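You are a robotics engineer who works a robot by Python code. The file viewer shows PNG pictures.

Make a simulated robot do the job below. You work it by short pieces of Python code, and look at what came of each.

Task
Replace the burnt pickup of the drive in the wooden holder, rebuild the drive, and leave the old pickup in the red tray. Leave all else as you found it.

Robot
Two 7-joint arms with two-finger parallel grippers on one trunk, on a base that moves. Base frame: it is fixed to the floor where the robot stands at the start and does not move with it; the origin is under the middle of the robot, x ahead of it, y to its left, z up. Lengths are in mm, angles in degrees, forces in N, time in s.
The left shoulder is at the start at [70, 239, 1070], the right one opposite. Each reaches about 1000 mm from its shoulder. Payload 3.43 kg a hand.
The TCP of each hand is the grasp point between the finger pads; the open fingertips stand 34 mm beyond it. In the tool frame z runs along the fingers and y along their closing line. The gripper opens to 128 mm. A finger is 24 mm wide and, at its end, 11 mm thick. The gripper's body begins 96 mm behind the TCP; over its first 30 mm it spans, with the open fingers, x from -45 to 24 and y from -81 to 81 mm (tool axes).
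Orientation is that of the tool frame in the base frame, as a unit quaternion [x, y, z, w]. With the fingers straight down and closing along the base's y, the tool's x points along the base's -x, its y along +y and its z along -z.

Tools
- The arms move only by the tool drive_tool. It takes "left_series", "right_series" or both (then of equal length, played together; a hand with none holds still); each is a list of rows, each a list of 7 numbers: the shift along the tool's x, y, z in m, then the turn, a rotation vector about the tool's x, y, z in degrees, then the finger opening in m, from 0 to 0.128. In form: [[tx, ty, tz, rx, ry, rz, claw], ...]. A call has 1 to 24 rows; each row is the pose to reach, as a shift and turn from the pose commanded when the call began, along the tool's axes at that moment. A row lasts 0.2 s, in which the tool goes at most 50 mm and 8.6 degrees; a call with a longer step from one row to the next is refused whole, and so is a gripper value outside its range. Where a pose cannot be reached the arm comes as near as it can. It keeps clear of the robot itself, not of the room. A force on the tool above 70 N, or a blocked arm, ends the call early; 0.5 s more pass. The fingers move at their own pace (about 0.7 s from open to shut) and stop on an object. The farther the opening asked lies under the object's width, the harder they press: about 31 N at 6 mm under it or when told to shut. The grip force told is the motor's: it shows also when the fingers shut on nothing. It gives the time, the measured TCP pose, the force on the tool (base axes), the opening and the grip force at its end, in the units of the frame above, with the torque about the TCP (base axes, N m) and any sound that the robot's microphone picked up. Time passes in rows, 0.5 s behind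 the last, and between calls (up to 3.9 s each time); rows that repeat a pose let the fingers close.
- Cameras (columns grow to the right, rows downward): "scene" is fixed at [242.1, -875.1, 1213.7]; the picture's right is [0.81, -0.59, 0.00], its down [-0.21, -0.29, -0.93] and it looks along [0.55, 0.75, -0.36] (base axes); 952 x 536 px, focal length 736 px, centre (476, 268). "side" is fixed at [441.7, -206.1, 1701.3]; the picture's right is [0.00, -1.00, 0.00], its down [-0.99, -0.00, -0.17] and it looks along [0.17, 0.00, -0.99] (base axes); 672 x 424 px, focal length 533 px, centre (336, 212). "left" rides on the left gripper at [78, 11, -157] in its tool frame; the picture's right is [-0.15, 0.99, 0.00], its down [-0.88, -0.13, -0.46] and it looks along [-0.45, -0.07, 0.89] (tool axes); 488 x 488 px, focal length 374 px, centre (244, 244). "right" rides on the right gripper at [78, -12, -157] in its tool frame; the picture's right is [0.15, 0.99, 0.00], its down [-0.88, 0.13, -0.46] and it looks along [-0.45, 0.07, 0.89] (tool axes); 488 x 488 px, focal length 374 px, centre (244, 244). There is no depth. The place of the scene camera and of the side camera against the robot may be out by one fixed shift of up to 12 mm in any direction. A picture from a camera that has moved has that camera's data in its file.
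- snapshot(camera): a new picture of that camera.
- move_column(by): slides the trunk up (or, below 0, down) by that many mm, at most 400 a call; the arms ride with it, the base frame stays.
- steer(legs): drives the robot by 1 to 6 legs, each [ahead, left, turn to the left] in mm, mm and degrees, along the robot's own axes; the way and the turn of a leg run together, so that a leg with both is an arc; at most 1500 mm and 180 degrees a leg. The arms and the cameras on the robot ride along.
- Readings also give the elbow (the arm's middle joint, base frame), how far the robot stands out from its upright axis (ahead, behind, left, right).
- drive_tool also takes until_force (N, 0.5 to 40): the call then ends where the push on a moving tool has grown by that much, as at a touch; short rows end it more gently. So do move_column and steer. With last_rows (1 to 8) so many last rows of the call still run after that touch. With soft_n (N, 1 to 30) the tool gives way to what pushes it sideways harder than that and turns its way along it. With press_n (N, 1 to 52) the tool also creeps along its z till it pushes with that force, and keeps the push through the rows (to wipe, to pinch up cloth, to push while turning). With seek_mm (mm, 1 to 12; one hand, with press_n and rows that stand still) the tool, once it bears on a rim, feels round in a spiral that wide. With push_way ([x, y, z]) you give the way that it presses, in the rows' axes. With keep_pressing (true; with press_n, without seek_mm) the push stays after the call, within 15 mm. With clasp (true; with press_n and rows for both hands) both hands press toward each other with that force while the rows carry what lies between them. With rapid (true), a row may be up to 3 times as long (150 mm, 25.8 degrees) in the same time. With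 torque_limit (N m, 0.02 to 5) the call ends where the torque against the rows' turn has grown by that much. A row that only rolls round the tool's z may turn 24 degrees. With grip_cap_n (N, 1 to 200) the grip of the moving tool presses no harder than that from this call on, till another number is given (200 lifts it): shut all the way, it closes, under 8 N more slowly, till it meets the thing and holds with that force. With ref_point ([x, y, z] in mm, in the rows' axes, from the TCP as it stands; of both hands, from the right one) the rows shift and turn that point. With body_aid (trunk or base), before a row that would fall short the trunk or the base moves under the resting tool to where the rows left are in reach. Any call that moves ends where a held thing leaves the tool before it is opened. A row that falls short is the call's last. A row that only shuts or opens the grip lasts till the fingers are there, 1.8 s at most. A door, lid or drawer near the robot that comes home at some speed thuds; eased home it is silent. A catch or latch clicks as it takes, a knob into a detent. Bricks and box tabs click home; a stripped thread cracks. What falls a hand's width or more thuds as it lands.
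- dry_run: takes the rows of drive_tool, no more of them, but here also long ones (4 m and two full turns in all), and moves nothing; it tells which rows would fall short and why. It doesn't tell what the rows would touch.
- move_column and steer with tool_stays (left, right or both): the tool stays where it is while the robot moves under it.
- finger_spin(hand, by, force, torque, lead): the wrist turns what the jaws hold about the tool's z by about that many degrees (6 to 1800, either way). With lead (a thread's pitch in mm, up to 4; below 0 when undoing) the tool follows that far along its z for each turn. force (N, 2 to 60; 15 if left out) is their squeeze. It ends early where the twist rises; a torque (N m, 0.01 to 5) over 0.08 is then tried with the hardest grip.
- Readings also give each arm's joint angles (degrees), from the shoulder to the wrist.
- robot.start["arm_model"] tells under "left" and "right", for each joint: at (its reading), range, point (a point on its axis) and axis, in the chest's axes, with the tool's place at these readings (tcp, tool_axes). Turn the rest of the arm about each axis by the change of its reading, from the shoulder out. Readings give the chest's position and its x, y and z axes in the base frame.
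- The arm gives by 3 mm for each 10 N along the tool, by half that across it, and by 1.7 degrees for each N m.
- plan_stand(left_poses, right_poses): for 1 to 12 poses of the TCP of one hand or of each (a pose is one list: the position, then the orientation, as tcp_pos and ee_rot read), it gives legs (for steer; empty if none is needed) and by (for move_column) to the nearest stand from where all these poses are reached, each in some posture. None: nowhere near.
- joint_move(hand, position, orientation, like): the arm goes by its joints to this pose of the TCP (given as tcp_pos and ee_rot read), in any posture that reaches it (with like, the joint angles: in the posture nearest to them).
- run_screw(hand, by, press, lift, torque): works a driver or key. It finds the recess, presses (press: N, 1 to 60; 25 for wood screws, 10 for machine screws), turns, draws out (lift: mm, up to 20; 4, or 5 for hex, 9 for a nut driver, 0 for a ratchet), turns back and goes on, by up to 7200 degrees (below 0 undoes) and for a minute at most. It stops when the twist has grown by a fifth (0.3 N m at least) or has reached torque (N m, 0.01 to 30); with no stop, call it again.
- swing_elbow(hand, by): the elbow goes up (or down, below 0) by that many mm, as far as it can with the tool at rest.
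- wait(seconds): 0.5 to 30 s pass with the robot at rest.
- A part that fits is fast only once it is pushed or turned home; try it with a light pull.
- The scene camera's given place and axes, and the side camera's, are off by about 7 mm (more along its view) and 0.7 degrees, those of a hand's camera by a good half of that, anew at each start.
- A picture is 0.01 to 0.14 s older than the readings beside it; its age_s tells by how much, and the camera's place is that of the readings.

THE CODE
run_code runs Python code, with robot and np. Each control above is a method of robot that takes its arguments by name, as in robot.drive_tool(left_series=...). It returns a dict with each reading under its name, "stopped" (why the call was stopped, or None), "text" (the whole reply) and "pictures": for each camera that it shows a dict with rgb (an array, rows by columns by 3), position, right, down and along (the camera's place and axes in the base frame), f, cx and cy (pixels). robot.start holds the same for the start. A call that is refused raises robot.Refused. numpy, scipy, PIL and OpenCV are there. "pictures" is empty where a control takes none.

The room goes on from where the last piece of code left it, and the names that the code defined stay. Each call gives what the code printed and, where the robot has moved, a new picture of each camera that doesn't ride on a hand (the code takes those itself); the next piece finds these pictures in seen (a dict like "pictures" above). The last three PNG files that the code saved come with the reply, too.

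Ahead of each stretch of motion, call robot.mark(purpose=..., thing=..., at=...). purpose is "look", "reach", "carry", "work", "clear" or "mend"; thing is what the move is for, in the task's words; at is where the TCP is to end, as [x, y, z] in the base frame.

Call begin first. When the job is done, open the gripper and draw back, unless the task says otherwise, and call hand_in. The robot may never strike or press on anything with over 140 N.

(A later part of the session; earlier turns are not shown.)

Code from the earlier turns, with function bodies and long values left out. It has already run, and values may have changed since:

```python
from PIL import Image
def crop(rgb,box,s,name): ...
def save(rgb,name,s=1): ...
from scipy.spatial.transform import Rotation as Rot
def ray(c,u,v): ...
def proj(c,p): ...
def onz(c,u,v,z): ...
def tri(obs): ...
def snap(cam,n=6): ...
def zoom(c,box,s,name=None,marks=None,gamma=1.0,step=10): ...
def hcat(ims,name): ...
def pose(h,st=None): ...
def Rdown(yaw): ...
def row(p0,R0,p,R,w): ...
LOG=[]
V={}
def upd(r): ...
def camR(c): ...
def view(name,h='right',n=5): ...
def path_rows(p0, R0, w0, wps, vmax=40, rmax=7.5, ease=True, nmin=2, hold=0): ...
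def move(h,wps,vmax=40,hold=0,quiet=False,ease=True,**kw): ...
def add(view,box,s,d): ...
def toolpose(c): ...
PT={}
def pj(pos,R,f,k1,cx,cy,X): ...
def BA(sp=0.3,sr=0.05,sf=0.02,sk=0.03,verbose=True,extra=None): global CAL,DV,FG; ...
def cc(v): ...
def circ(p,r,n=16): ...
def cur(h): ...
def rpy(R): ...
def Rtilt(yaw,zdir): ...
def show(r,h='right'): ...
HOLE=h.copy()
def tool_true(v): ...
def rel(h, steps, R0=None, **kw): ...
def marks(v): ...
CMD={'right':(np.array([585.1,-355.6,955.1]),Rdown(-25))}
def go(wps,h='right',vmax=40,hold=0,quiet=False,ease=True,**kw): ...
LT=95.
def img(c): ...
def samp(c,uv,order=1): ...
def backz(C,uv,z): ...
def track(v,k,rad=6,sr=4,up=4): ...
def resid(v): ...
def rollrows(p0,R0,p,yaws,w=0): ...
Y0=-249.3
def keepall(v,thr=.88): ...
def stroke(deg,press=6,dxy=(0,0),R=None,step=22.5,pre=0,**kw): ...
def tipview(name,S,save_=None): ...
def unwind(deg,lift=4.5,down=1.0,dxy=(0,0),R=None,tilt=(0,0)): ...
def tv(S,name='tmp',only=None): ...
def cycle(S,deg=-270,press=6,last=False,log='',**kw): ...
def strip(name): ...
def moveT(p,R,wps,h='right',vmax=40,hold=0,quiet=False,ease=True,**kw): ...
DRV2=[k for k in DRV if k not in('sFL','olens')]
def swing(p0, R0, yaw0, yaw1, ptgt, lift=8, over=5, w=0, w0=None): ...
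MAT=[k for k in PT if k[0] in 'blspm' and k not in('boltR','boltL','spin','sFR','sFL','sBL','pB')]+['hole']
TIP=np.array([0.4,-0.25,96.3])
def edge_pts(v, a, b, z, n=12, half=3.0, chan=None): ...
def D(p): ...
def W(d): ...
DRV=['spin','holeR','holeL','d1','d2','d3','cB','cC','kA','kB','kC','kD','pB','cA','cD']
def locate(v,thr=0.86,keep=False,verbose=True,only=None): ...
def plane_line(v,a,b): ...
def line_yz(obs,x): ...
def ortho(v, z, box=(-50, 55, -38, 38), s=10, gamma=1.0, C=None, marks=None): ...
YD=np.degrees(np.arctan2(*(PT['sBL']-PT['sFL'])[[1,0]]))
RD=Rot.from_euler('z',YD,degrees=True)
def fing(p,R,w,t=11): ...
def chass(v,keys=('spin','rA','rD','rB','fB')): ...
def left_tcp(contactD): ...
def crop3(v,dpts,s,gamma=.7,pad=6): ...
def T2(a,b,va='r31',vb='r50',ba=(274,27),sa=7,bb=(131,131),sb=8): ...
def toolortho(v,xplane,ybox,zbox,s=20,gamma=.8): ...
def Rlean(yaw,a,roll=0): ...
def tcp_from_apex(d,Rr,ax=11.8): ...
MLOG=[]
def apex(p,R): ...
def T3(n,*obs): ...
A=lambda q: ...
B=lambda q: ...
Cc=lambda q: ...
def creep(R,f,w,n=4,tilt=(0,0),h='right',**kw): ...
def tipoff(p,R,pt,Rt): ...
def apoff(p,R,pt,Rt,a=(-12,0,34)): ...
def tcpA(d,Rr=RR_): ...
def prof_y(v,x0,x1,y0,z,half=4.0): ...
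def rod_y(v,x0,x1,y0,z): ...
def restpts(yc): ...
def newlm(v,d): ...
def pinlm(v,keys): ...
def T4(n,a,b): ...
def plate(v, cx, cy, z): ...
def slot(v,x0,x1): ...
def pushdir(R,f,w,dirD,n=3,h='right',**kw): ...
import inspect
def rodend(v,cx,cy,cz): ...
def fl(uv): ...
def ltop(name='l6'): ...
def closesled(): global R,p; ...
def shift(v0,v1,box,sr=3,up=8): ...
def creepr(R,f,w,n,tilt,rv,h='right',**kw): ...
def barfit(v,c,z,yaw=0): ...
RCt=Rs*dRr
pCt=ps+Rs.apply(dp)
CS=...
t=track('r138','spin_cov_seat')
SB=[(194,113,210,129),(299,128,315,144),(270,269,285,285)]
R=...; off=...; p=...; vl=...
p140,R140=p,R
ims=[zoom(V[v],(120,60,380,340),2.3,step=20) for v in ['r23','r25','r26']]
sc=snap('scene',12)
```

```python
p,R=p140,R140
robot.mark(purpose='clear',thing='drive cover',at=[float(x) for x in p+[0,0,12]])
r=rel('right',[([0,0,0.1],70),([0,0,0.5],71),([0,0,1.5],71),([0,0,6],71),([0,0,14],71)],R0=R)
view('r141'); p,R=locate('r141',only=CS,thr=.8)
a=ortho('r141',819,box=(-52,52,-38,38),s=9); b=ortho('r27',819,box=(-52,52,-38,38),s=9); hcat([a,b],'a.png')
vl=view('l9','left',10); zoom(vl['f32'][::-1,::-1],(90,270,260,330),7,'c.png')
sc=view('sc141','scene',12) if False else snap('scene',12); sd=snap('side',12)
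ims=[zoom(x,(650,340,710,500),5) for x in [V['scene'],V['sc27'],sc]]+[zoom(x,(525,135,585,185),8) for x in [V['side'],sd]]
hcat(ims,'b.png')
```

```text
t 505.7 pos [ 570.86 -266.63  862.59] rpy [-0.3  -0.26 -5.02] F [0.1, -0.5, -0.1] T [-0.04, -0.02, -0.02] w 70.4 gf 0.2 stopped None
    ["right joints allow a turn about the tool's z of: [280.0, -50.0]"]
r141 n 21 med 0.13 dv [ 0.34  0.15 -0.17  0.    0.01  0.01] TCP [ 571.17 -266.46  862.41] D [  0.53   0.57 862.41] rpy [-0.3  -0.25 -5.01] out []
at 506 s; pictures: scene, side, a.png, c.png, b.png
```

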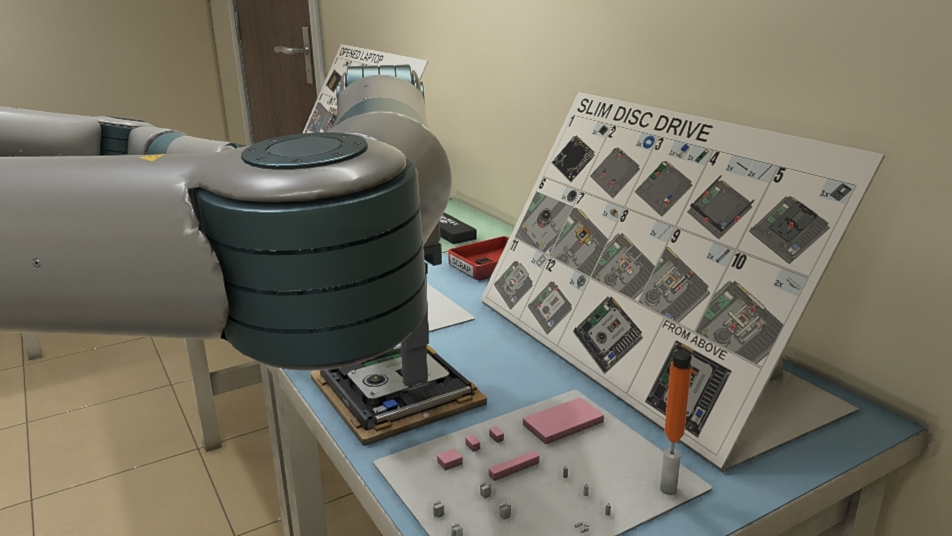

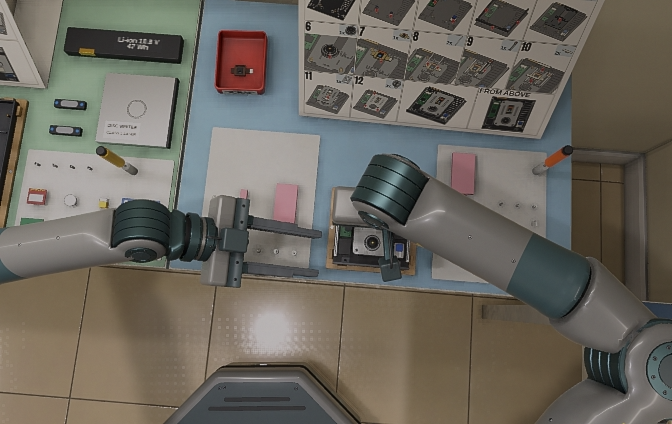

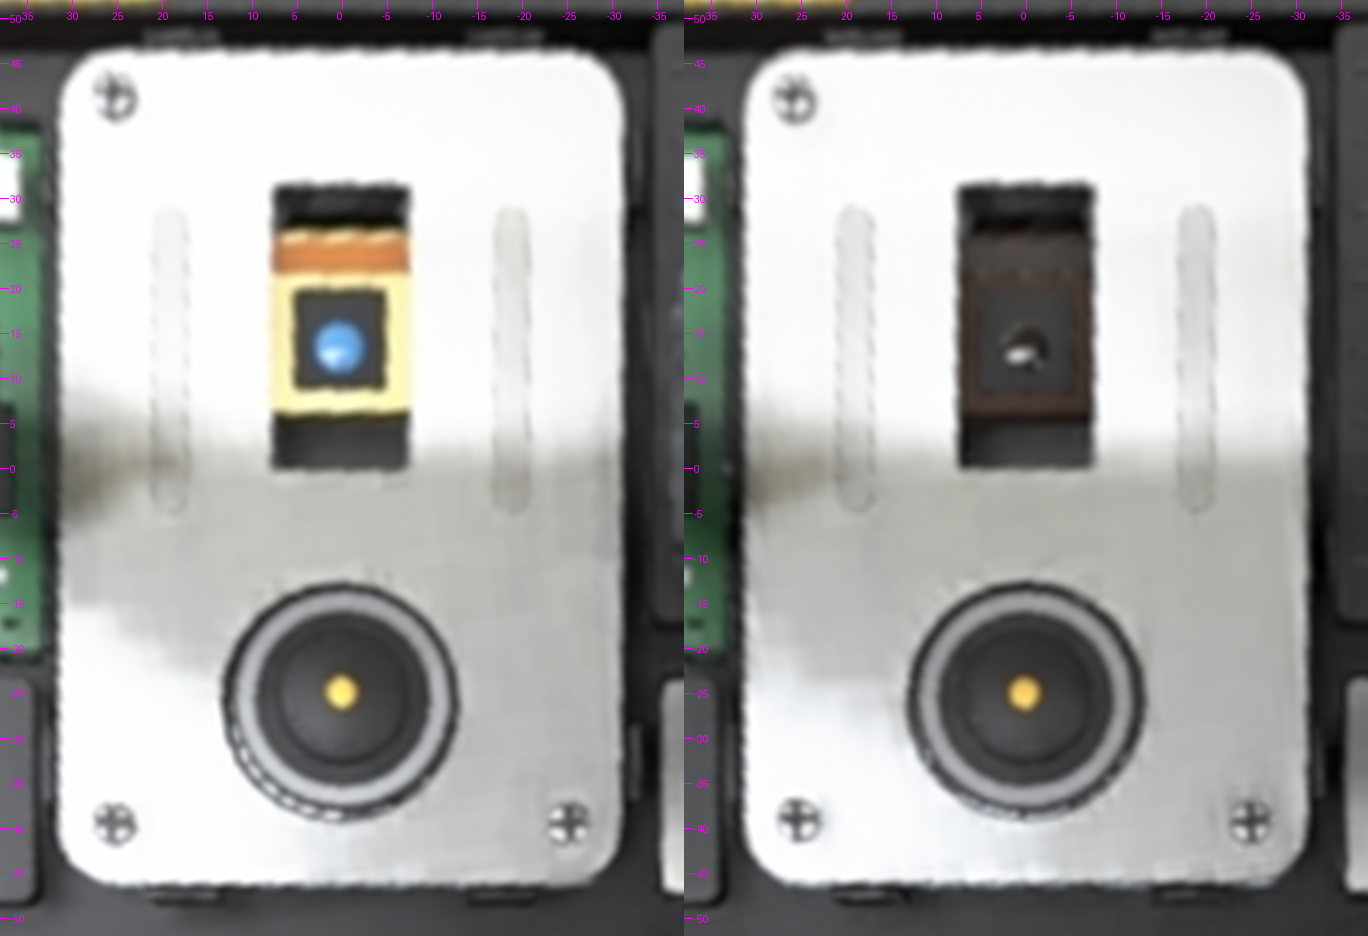

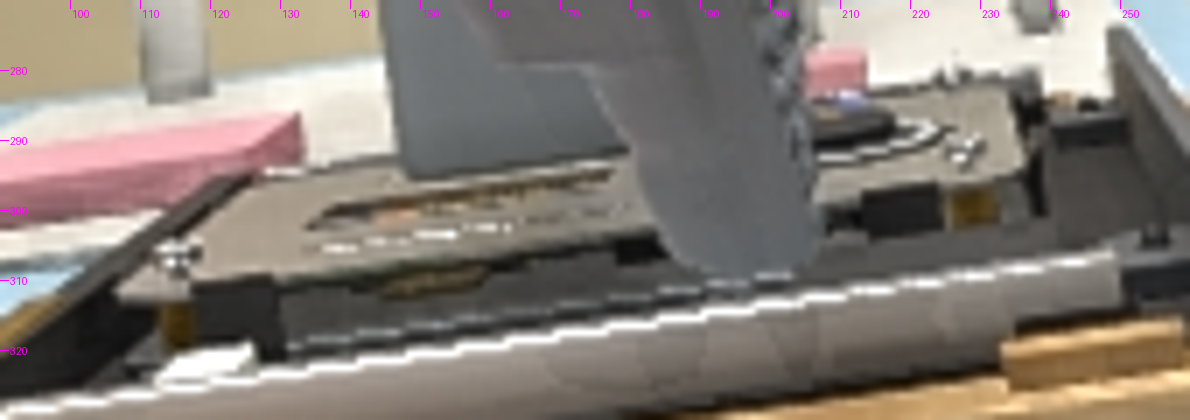

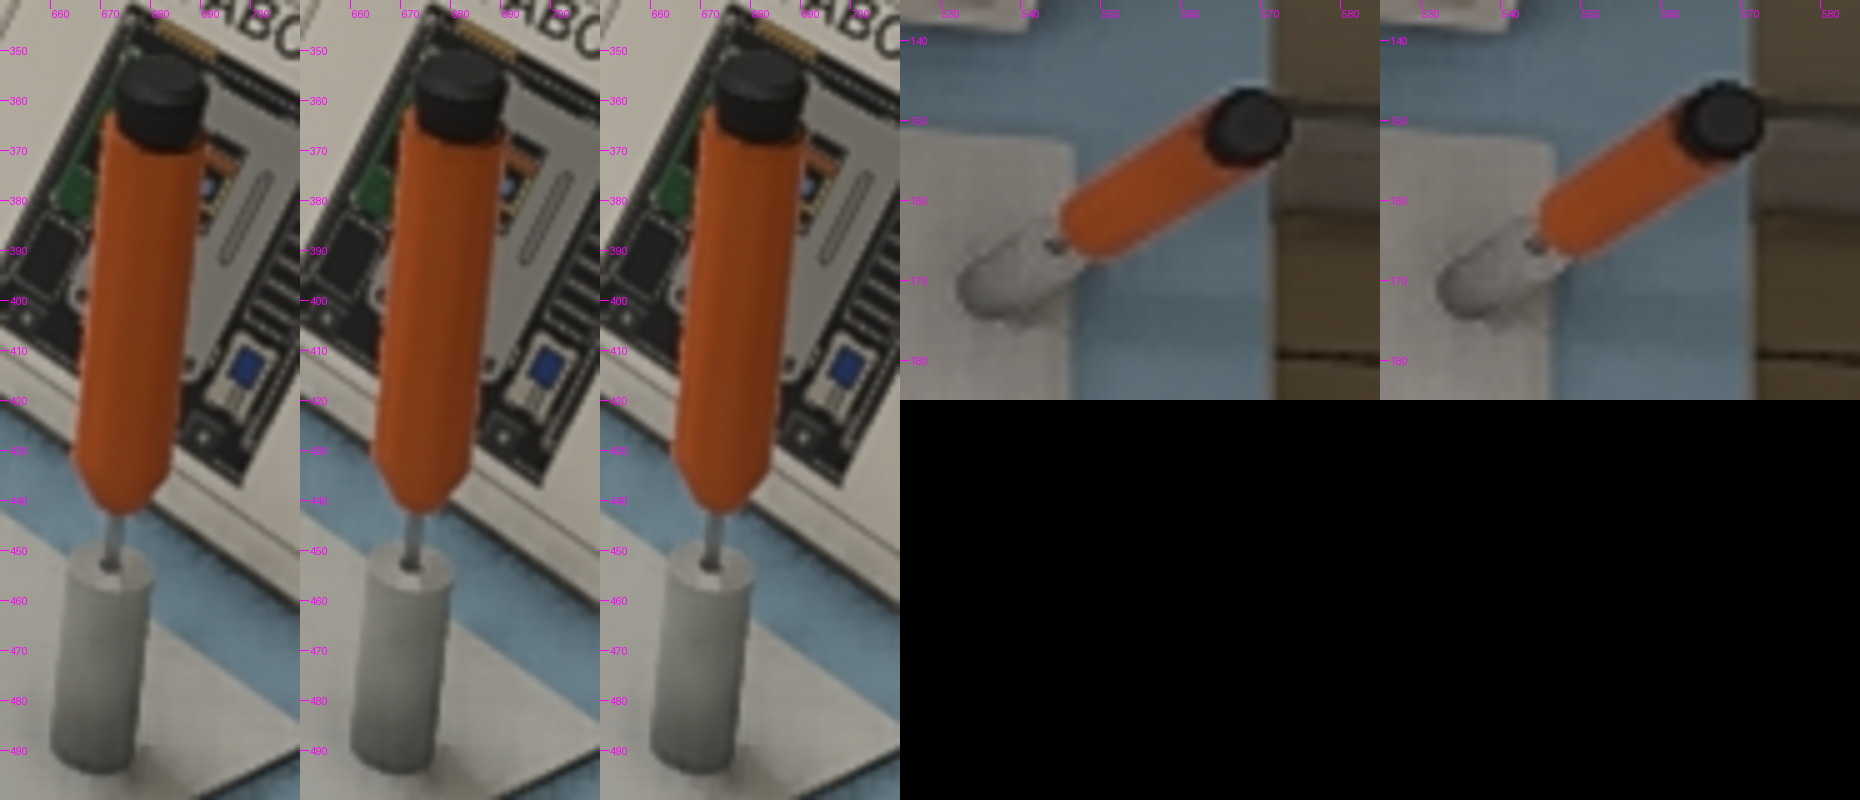

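```python
p141,R141=p,R
V['sc141']=sc; V['sd141']=sd
s1=shift('scene','sc141',(671,349,693,372),sr=4); s2=shift('side','sd141',(561,144,575,158),sr=3); print(s1,s2)
s1b=shift('scene','sc141',(664,425,686,444),sr=4); print(s1b)
p4,R4=tool_true('r4'); tip4=p4+R4.apply(TIP); top4=p4+R4.apply([0.1,-0.05,-34]); print(tip4,top4,proj(cc('scene'),top4),proj(cc('side'),top4))
ua=proj(cc('scene'),top4)+s1[:2]; ub=proj(cc('side'),top4)+s2[:2]
topn,res=tri([(cc('scene'),*ua),(cc('side'),*ub)]); print(topn-top4,res)
topn[2]=top4[2]
axis=(topn-tip4)/np.linalg.norm(topn-tip4); print('lean deg',np.degrees(axis[:2]),'was',np.degrees((top4-tip4)[:2]/np.linalg.norm(top4-tip4)))
print(HOLE,[ (k,np.round(PT[k],1)) for k in MAT], DRV, DRV2)
```

```text
(np.float64(-0.125), np.float64(-0.625), 0.95) (np.float64(-0.75), np.float64(-0.75), 0.97)
(np.float64(-0.125), np.float64(-0.25), 0.99)
[ 668.37 -547.44  800.22] [ 666.22 -548.64  930.5 ] [681.72 357.21] [568.48 150.95]
[ 1.16  0.97 -0.23] [array([ 0.1, -0. ]), array([-0.,  0.])]
lean deg [-0.43 -0.1 ] was [-0.94 -0.53]
[ 668.01 -547.5   839.28] [('bA', array([ 627.4, -437.3,  809.3])), ('bB', array([ 630.9, -399.4,  809. ])), ('bC', array([ 700.5, -405.4,  809.2])), ('bD', array([ 696.6, -443.1,  809.7])), ('lA', array([ 557. , -450.7,  809.2])), ('lB', array([ 557.8, -441.8,  808.9])), ('lC', array([ 605.6, -445.7,  809.4])), ('lD', array([ 604.8, -454.8,  809.8])), ('s1A', array([ 566.8, -406. ,  809.6])), ('s1B', array([ 568.2, -391.8,  809.2])), ('s1C', array([ 576.1, -392.4,  809.4])), ('s1D', array([ 574.6, -406.6,  809.9])), ('s2A', array([ 592.6, -408.2,  809.6])), ('s2B', array([ 594. , -394.1,  809.2])), ('s2C', array([ 601.9, -394.9,  809.4])), ('s2D', array([ 600.5, -408.9,  809.7])), ('lens', array([ 537.7, -406.5,  816.6])), ('p3',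 array([ 610.5, -482.9,  811.8])), ('p2', array([ 608.1, -510.7,  812.1])), ('p1', array([ 605.6, -538.7,  812.1])), ('mA', array([ 470.7, -548.9,  802. ])), ('mB', array([ 486.3, -362.4,  801.2])), ('mD', array([ 701.4, -568.5,  801.3])), ('mC', array([ 716.8, -382.3,  802.1])), ('hole', array([ 667.8, -548.1,  839.3]))] ['spin', 'holeR', 'holeL', 'd1', 'd2', 'd3', 'cB', 'cC', 'kA', 'kB', 'kC', 'kD', 'pB', 'cA', 'cD'] ['sBL', 'spin', 'holeR', 'holeL', 'wB', 'wC', 'wD', 'd1', 'd2', 'd3', 'cA', 'cB', 'cC', 'cD', 'kA', 'kB', 'kC', 'kD', 'pB']
at 506 s; pictures: none, as the robot has not moved
```

```python
p,R=p141,R141
tl=np.cross([0,0,1],axis); RDg=Rot.from_rotvec(tl)*Rdown(-15); GDr=tip4+axis*96.3; print(GDr,rpy(RDg))
ap=np.array([np.cos(np.radians(-15)),np.sin(np.radians(-15)),0])
robot.mark(purpose='reach',thing='screwdriver',at=[float(x) for x in GDr])
r=moveT(p,R,[(p+[4,-22,24],R,62,18),(GDr-ap*58+[0,28,2],RDg,40,36),(GDr-ap*36,RDg,36,22),(GDr-ap*12,RDg,32,14),(GDr,RDg,28,7)],hold=1)
view('r142')
p26,R26=locate('r26',only=['p1','p2','p3','mD','mC','bD','bC'],thr=.7)
DST=newlm('r26',{'j1':(246,73,811),'j2':(294,70.5,811),'j3':(340,68.5,811),'j4':(216.5,226,802),'j5':(243,166,803)})+[]
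p,R=locate('r142',only=DST,thr=.7); print('off',p-GDr,'vs r26',p-p26,rpy(R))
a=zoom(V['r142'],(190,50,360,310),4,step=20); b=zoom(V['r26'],(190,50,360,310),4,step=20); hcat([a,b],'a.png')
print(shift('r26','r142',(222,245,266,292),sr=6),shift('r26','r142',(226,160,260,205),sr=6))
```

```text
[ 667.64 -547.61  896.52] [  0.21  -0.39 -15.  ]
t 510.0 pos [ 670.22 -548.13  894.9 ] rpy [  0.42  -0.15 -14.75] F [-0.2, 1.0, -0.6] T [0.01, 0.03, -0.01] w 28.0 gf 0.0 stopped None
    ["right joints allow a turn about the tool's z of: [320.0, -10.0]"]
r26 n 5 med 0.13 dv [ 0.14  0.06 -0.21 -0.   -0.01 -0.11] TCP [ 667.62 -547.65  897.45] D [ 120.29 -271.52  897.45] rpy [  0.13  -0.46 -15.1 ] out []
r142 n 4 med 0.1 dv [-0.38  1.16 -0.16  0.03  0.01  0.03] TCP [ 669.81 -546.86  894.72] D [ 122.4  -270.54  894.72] rpy [  0.44  -0.13 -14.72] out []
off [ 2.18  0.76 -1.8 ] vs r26 [ 2.19  0.8  -2.73] [  0.44  -0.13 -14.72]
(np.float64(-3.875), np.float64(-1.25), 0.76) (np.float64(-2.125), np.float64(-1.875), 0.9)
at 510 s; pictures: scene, side, a.png
```

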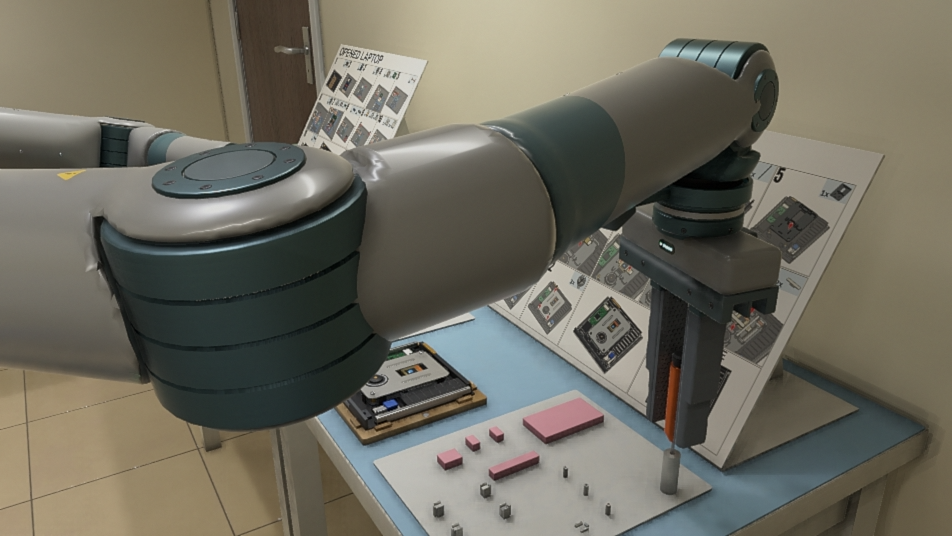

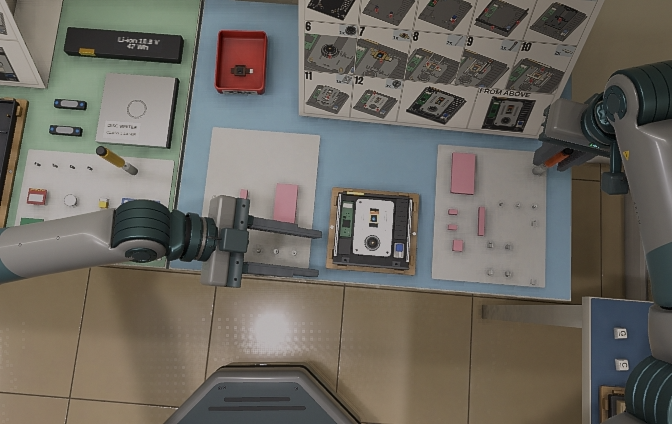

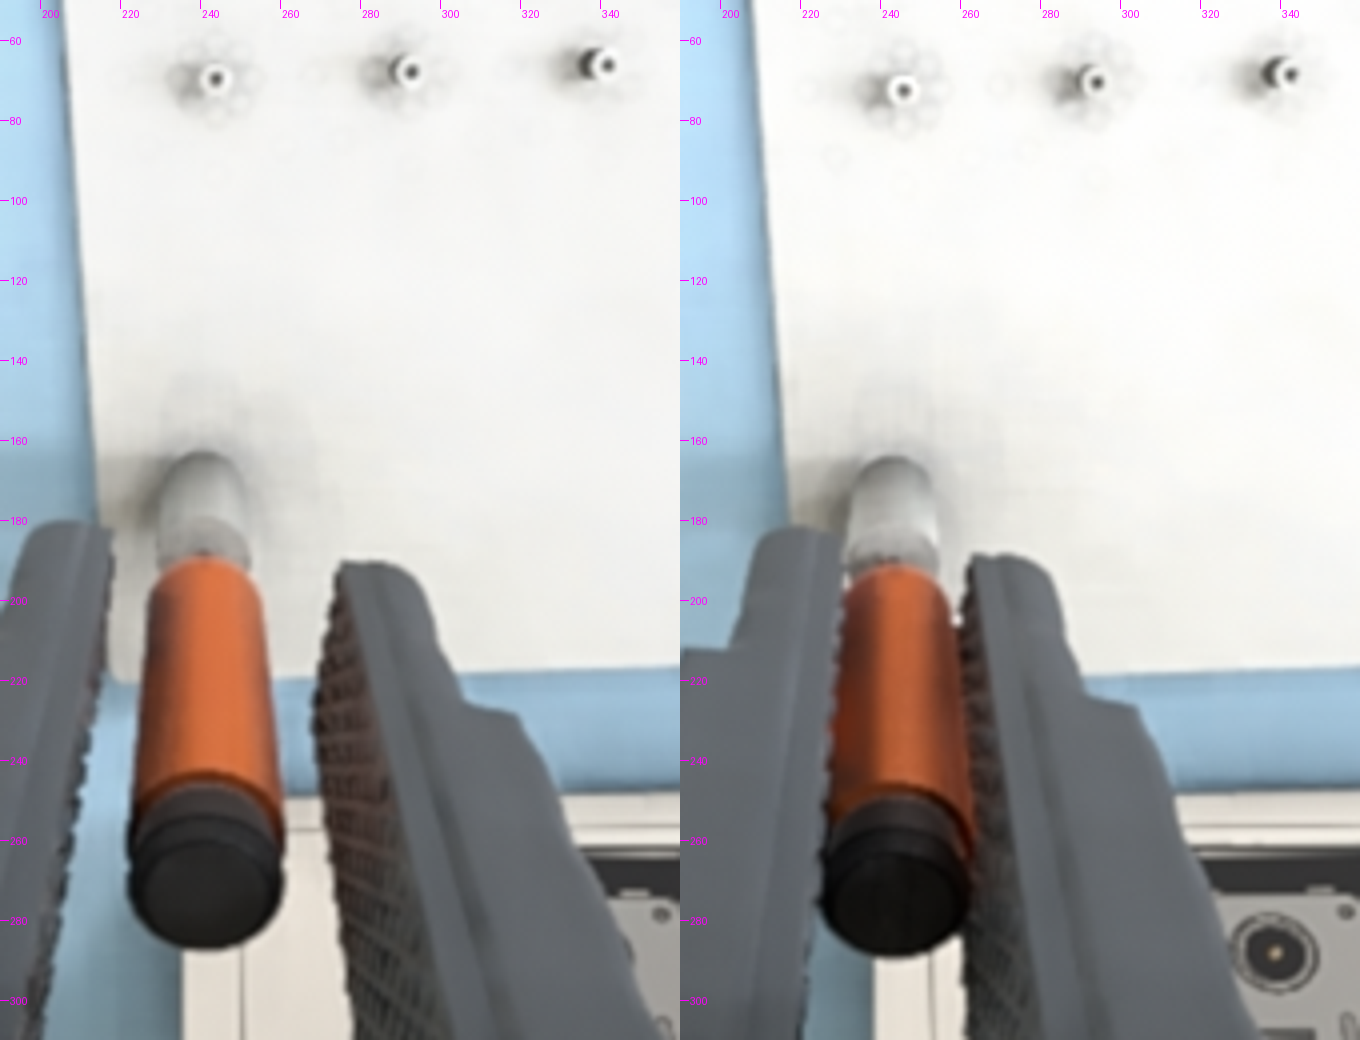

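```python
rv=(RDg*R.inv()).as_rotvec(degrees=True)
r=rel('right',[(GDr-p,24,rv)]*2,R0=R)
view('r143'); p,R=locate('r143',only=DST+['p1','p2','p3','mD'],thr=.7); off=R.inv().apply(GDr-p); print('driver in tool frame',off,rpy(R))
print(shift('r26','r143',(226,250,262,292),sr=6),shift('r26','r143',(228,160,258,205),sr=6))
def closedrv():
    global p,R
    r=rel('right',[([0,0,0],12)]*2+[([0,0,0],0)]*2,R0=R,grip_cap_n=200,soft_n=2)
    view('dr_grip'); p,R=locate('dr_grip',only=DST+['p1','p2','p3','mD'],thr=.7); print('driver in tool frame',R.inv().apply(GDr-p),'tip',R.inv().apply(tip4-p))
    print(shift('r26','dr_grip',(226,250,262,292),sr=6),shift('r26','dr_grip',(228,185,258,205),sr=6))
    a=zoom(V['dr_grip'],(190,150,310,310),5,step=20); b=zoom(V['r26'],(190,150,310,310),5,step=20); hcat([a,b],'a.png')
if abs(off[0])<0.8: closedrv()
```

```text
t 510.6 pos [ 667.22 -549.81  897.16] rpy [  0.31  -0.44 -15.31] F [0.3, -0.3, -0.2] T [0.01, 0.01, -0.02] w 23.9 gf 0.0 stopped None
    ["right joints allow a turn about the tool's z of: [320.0, -10.0]"]
r143 n 7 med 0.07 dv [-0.16  1.98 -0.31  0.02  0.01  0.06] TCP [ 667.04 -547.7   896.84] D [ 119.71 -271.61  896.84] rpy [  0.32  -0.43 -15.25] out []
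driver in tool frame [-0.55  0.24  0.33] [  0.32  -0.43 -15.25]
(np.float64(-0.125), np.float64(1.25), 0.93) (np.float64(0.0), np.float64(1.125), 0.94)
t 511.8 pos [ 667.12 -548.17  897.36] rpy [  0.26  -0.22 -15.3 ] F [-0.2, 0.5, -0.5] T [0.0, 0.04, 0.02] w 15.3 gf 31.4 stopped None
    ["right joints allow a turn about the tool's z of: [320.0, -10.0]"]
dr_grip n 8 med 0.08 dv [ 0.1   0.42  0.47  0.01 -0.02  0.02] TCP [ 667.27 -547.71  897.85] D [ 119.94 -271.6   897.85] rpy [  0.27  -0.24 -15.28] out ['j4']
driver in tool frame [-0.32  0.18  1.34] tip [-0.57  0.09 97.64]
(np.float64(0.0), np.float64(0.625), 1.0) (np.float64(-0.25), np.float64(0.875), 0.99)
at 512 s; pictures: scene, side, a.png
```

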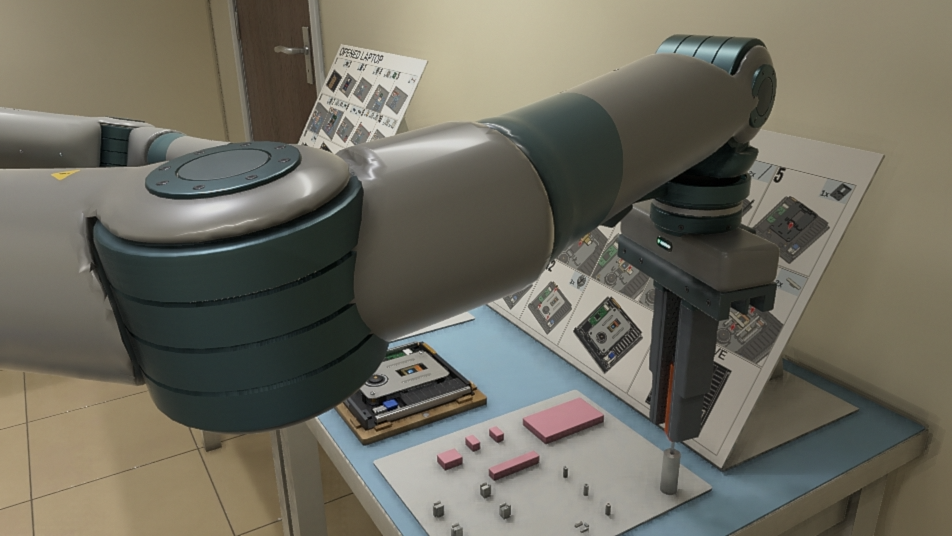

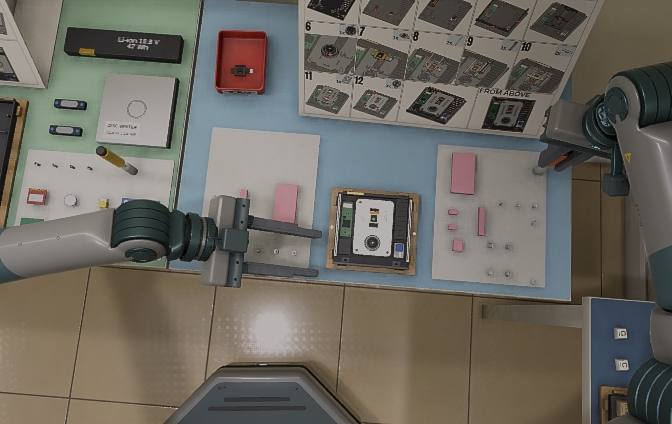

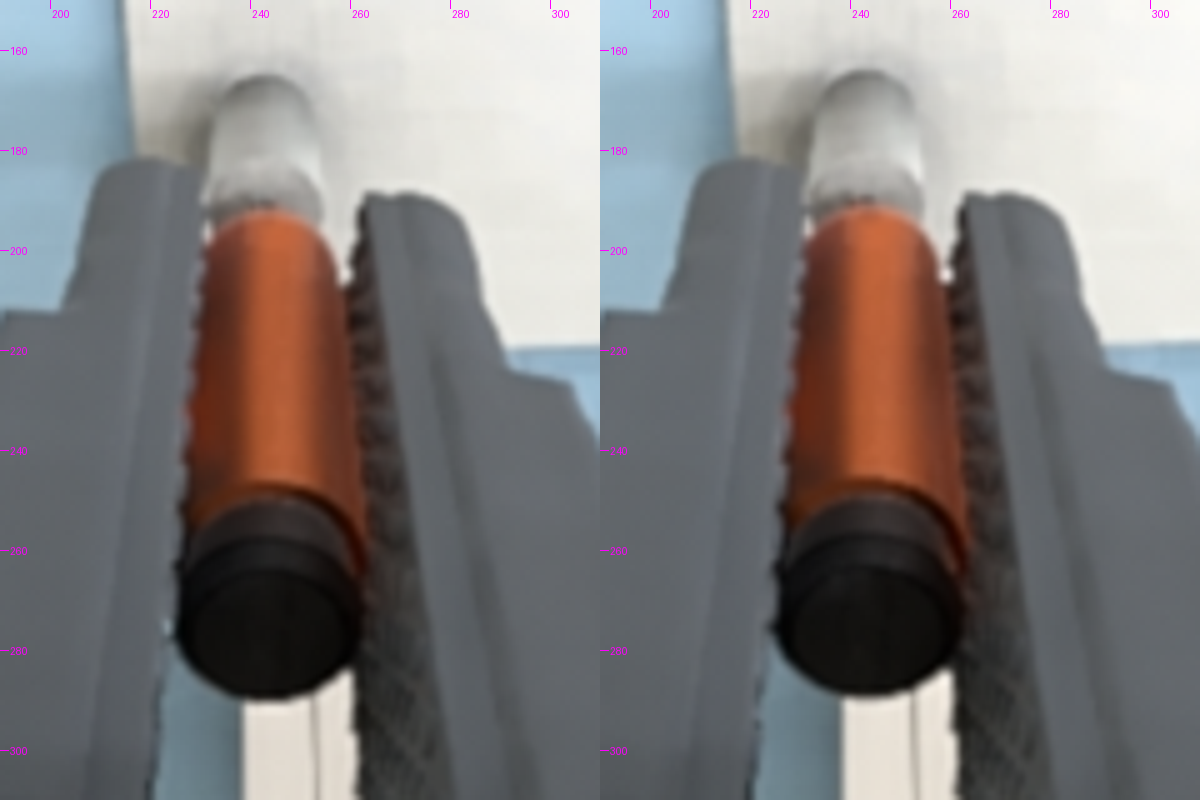

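```python
pDG,RDG=p,R
print(type(LOG),len(LOG)); print(str(LOG)[:1500]); print(str(MLOG)[:600]); print(str(CMD)[:300]); print(str(LT)[:300]); print(Y0)
for v in ['r9','r10','r11','r12','r13','r14','r15','r16','r17','r18','r19','r20','r21']:
    pp,Rr=tool_true(v); print(v,np.round(pp,1),'tip',np.round(D(pp+Rr.apply(TIP)),2),rpy(Rr),v in DV)
ims=[zoom(V[v],(229,158,259,188),10) for v in ['r7','r9','r10','r11','r12','r13']]
ims2=[zoom(V[v],(229,158,259,188),10) for v in ['r14','r15','r16','r18','r20','r21']]
o=Image.new('RGB',(1800,600)); [o.paste(im,(300*i,0)) for i,im in enumerate(ims)]; [o.paste(im,(300*i,300)) for i,im in enumerate(ims2)]; o.save('a.png')
zoom(sc,(530,130,850,440),4,'b.png',step=50)
```

```text
<class 'list'> 0
[]
[]
{'right': (array([ 528.38, -287.84,  921.  ]), Rotation.from_matrix(array([[ 0.42,  0.91,  0.  ],
                            [ 0.91, -0.42,  0.  ],
                            [ 0.  ,  0.  , -1.  ]])))}
95.0
-249.3
r9 [ 528.6 -287.9  918.8] tip [-40.22 -24.5  822.54] [  0.27  -0.24 110.86] True
r10 [ 528.3 -290.   915.2] tip [-40.62 -26.5  818.88] [  0.39  -0.37 111.05] False
r11 [ 527.8 -287.7  916.5] tip [-41.9  -24.43 820.25] [  -0.37   -0.53 -114.1 ] False
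r12 [ 527.8 -289.   916.1] tip [-40.58 -25.55 819.8 ] [ 0.1  -0.35 20.94] False
r13 [ 527.6 -288.3  916. ] tip [-41.22 -25.05 819.7 ] [  0.29  -0.18 110.89] False
r14 [ 529.9 -289.3  919.5] tip [-38.81 -25.34 823.22] [  0.14  -0.43 111.  ] False
r15 [ 533.9 -237.8  918.6] tip [-38.85  25.23 822.34] [ 0.05  0.23 85.31] True
r16 [ 532.3 -237.   915.5] tip [-40.3   26.27 819.15] [  0.16   0.06 130.32] False
r17 [ 535.3 -237.7  917.3] tip [-38.24  25.61 821.01] [-0.19  0.11 -4.95] False
r18 [ 610.4 -243.9  917.8] tip [ 38.1   25.9  821.47] [-0.06  0.05 85.72] True
r19 [ 612.  -244.8  916.4] tip [ 39.63  25.21 820.14] [ 0.02 -0.03 85.26] False
r20 [ 611.  -244.7  915. ] tip [ 39.29  25.13 818.71] [-0.14 -0.75 -4.86] False
r21 [ 612.  -243.8  917.3] tip [ 39.6   25.84 821.02] [-0.3  -0.42 -4.68] False
at 512 s; pictures: a.png, b.png
```

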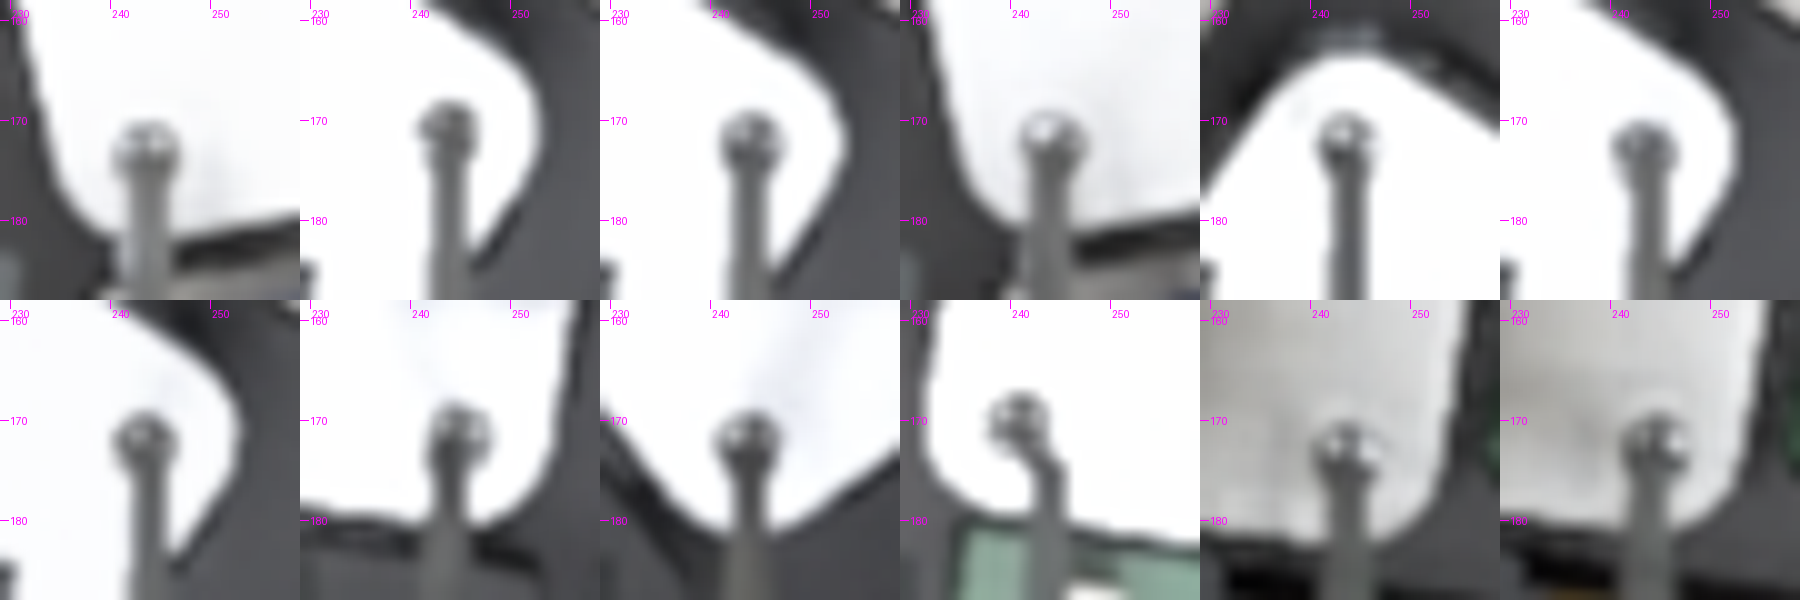

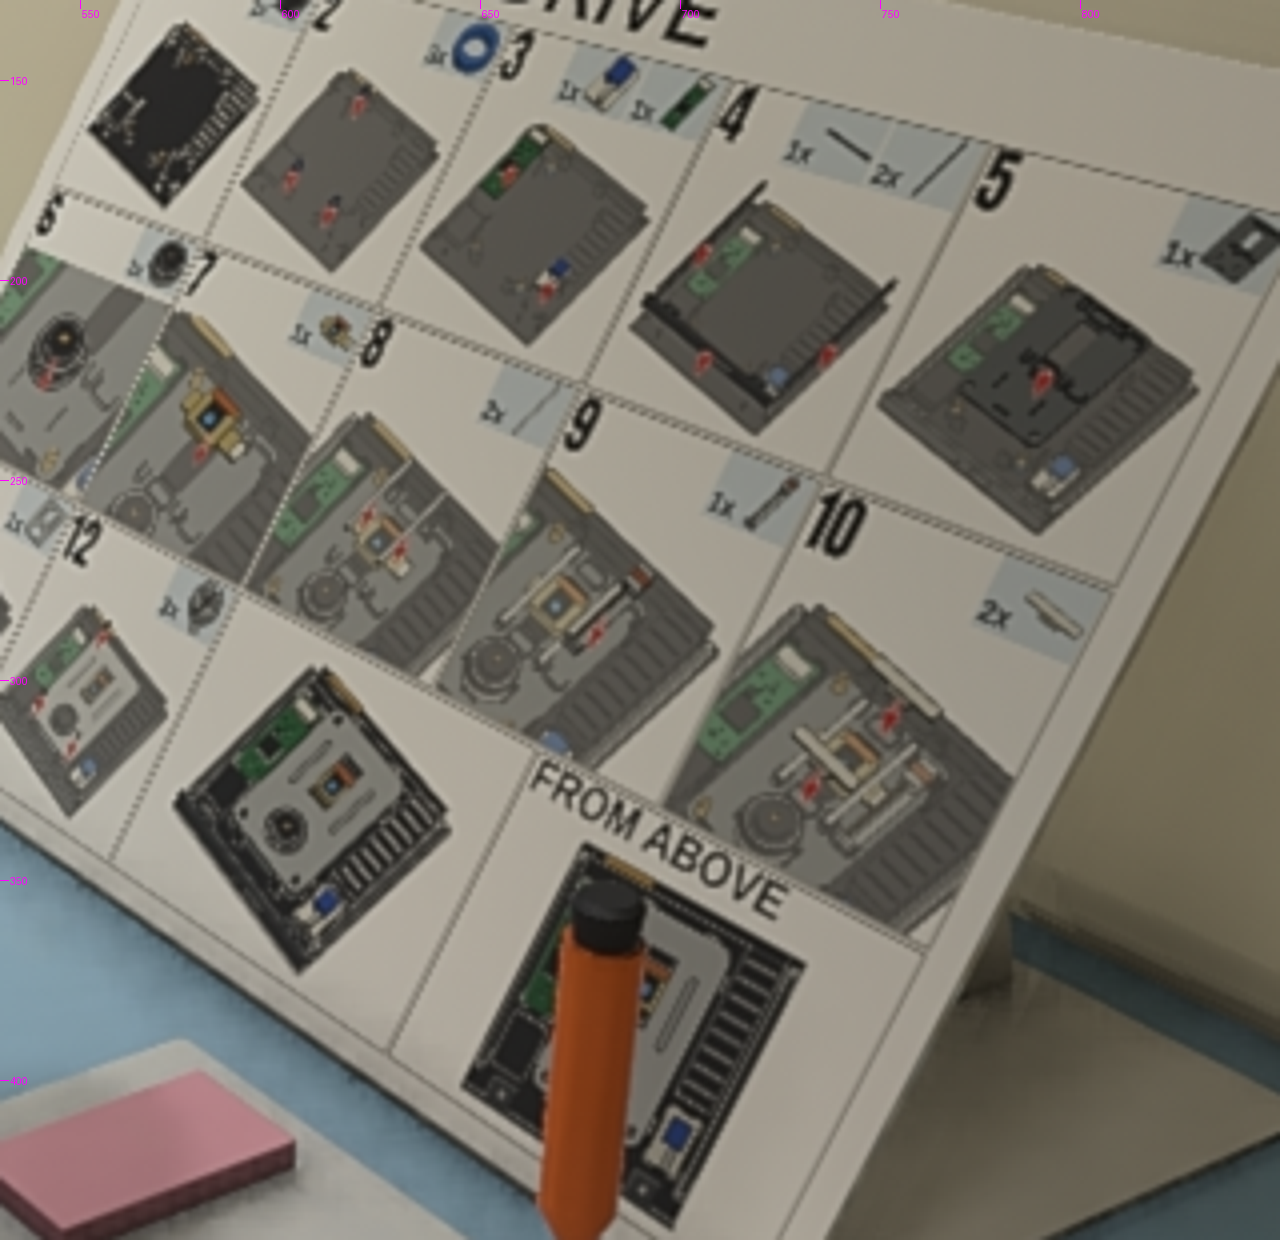

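```python
p,R=pDG,RDG
TIP_OLD=TIP.copy(); TIP=np.array([-0.2,-0.15,96.8])
S=PT['sBL']+RD.apply([0.6,0,0])   # the drive has moved 0.6 mm back in its holder
RY=Rdown(YD); HS=S+[0,0,5.5]-RY.apply(TIP)
up=-R.apply([0,0,1])
robot.mark(purpose='carry',thing='screwdriver',at=[float(x) for x in HS])
r=moveT(p,R,[(p+up*16,R,0,10),(p+up*50,R,0,16),(p+up*58+[-8,25,0],R,0,26),(HS+[6,-30,26],RY,0,38),(HS+[0,0,14],RY,0,20),(HS,RY,0,7)],hold=1)
view('r144'); p,R=locate('r144',only=DRV+CS,thr=.8)
t=p+R.apply(TIP); print('tip',D(t))
C=cc('r144')
a=zoom(V['r144'],(229,158,259,188),16,marks=[proj(C,PT['sBL']+[0,0,1]),proj(C,t)]); b=zoom(V['r18'],(229,158,259,188),16,marks=[proj(cc('r18'),PT['sBL']),proj(cc('r18'),tool_true('r18')[0]+tool_true('r18')[1].apply(TIP_OLD))])
vl=view('l10','left',10); c=zoom(vl['f32'][::-1,::-1],(100,285,130,315),16)
s=snap('scene',10); u=proj(cc('scene'),S); d=zoom(s,(u[0]-15,u[1]-18,u[0]+15,u[1]+12),16,marks=[u,proj(cc('scene'),t)])
hcat([a,b,c,d],'a.png')
print(shift('r18','r144',(238,177,250,196),sr=3), shift('r22','r144',(238,177,250,196),sr=3))
```

```text
t 515.6 pos [ 613.64 -244.6   918.68] rpy [ 0.12 -0.04 -4.64] F [-0.7, 0.6, 0.0] T [0.03, -0.01, 0.01] w 15.3 gf 31.2 stopped None
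    ["right joints allow a turn about the tool's z of: [290.0, -50.0]"]
r144 n 28 med 0.29 dv [-0.18 -0.5   1.33 -0.04 -0.01 -0.09] TCP [ 613.5  -245.32  920.02] D [ 40.94  25.2  920.02] rpy [ 0.08 -0.06 -4.72] out ['n4']
tip [ 41.24  25.19 823.22]
(np.float64(0.25), np.float64(1.0), 0.54) (np.float64(-0.25), np.float64(2.375), 0.31)
at 516 s; pictures: scene, side, a.png
```

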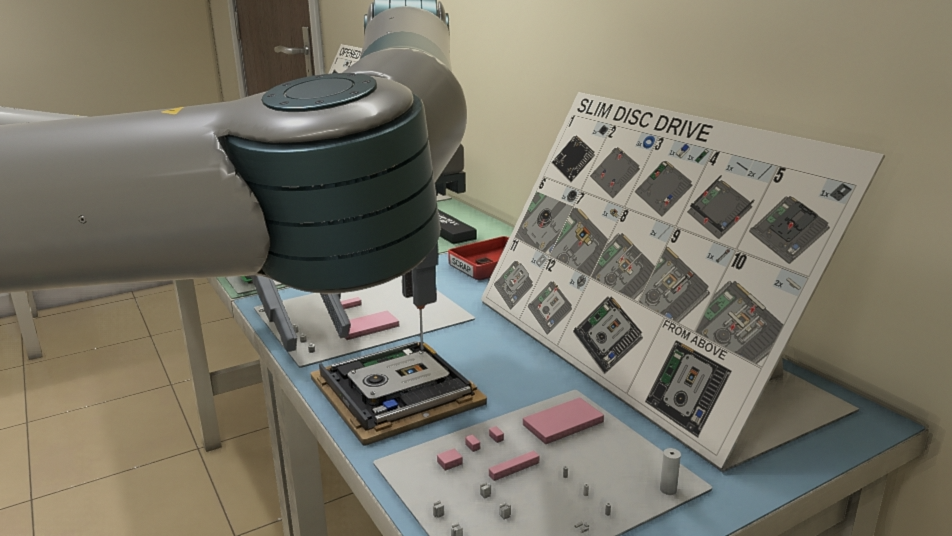

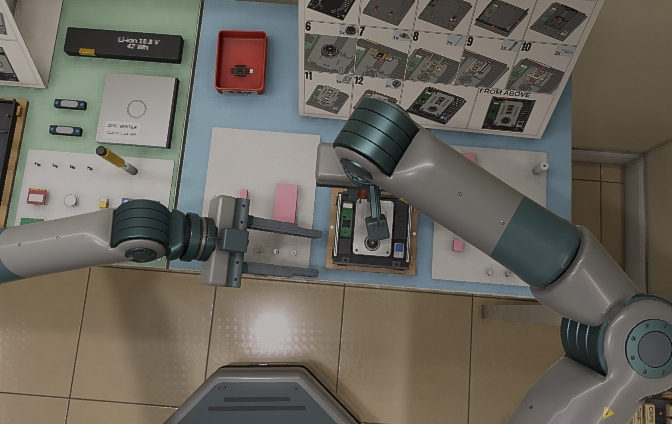

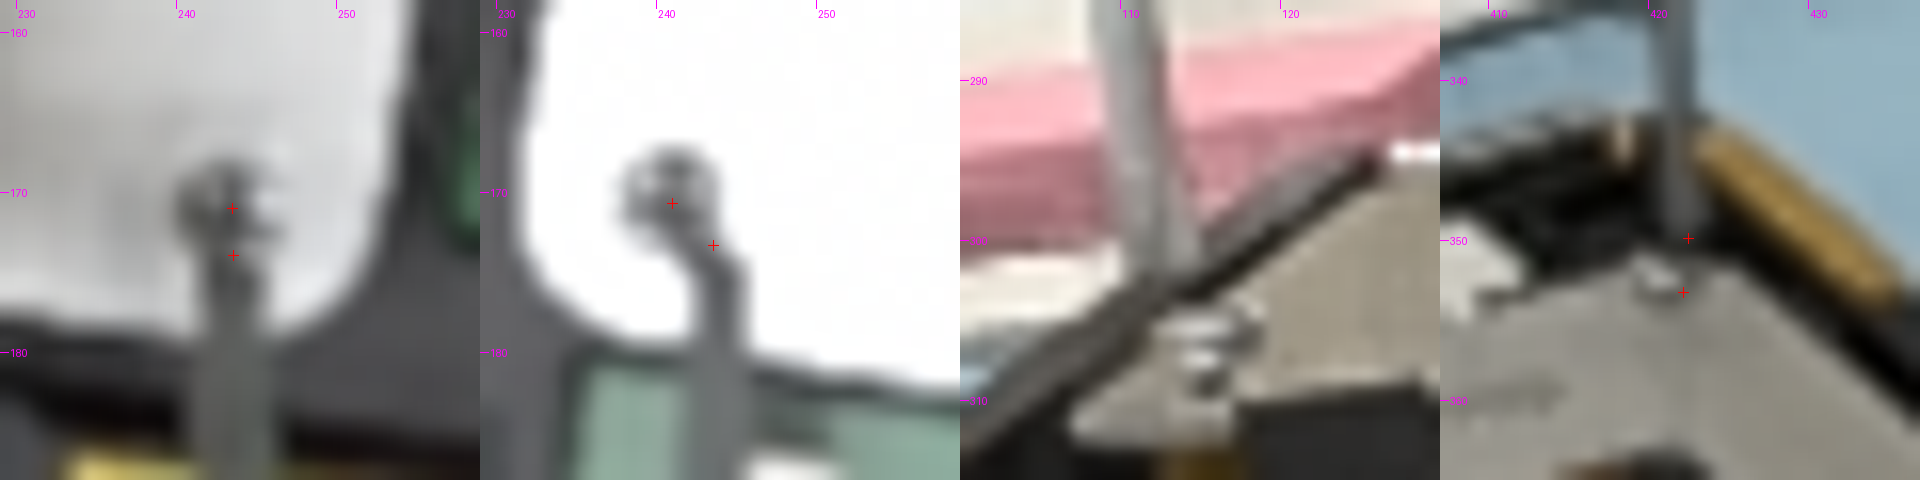

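```python
LM=[k for k in DRV+CS if k not in('n4',)]
def look(S,name='tmp',png=None,box=None):
    view(name,n=3); p,R=locate(name,only=LM,thr=.8,verbose=False); t=p+R.apply(TIP)
    C=cc(name); ims=[zoom(V[name],(231,160,257,186),12,marks=[proj(C,t)])]
    l=snap('left',8); b=box or LB; ims.append(zoom(l['f32'][::-1,::-1],b,12))
    s=snap('scene',8); u=proj(cc('scene'),S); ims.append(zoom(s,(u[0]-13,u[1]-16,u[0]+13,u[1]+10),12))
    PICS.append(ims)
    return p,R,RD.inv().apply(t-S)
def sheet(name='a.png'):
    w=312; o=Image.new('RGB',(w*len(PICS),w*3))
    for i,ims in enumerate(PICS):
        for j,im in enumerate(ims): o.paste(im,(w*i,w*j))
    o.save(name); PICS.clear()
PICS=[]; LB=(102,290,128,316); S=PT['sBL']
robot.mark(purpose='work',thing='rear cover screw',at=[float(x) for x in S-RY.apply(TIP)])
r=creep(R,3,0,n=2,tilt=(-1.15,-0.15))
p,R,o=look(S); print('off',o)
if np.hypot(o[0],o[1])<0.55:
    r=creep(R,4,0,n=4,tilt=(-o[0]/3,-o[1]/3))
    p,R,o=look(S); print('off',o)
sheet()
```

```text
t 516.4 pos [ 610.5  -245.07  918.21] rpy [ 0.1  -0.14 -4.7 ] F [-1.0, 1.2, -0.4] T [0.0, -0.02, -0.02] w 15.3 gf 31.0 stopped None
    ["right joints allow a turn about the tool's z of: [290.0, -50.0]"]
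off [-0.49  0.    2.51]
t 517.3 pos [ 611.14 -245.58  916.94] rpy [ 0.19 -0.15 -4.68] F [-0.2, -0.4, 4.7] T [-0.02, 0.04, -0.01] w 15.3 gf 31.1 stopped None
    ["right joints allow a turn about the tool's z of: [290.0, -50.0]"]
off [-0.42  0.01  1.56]
at 517 s; pictures: scene, side, a.png
```

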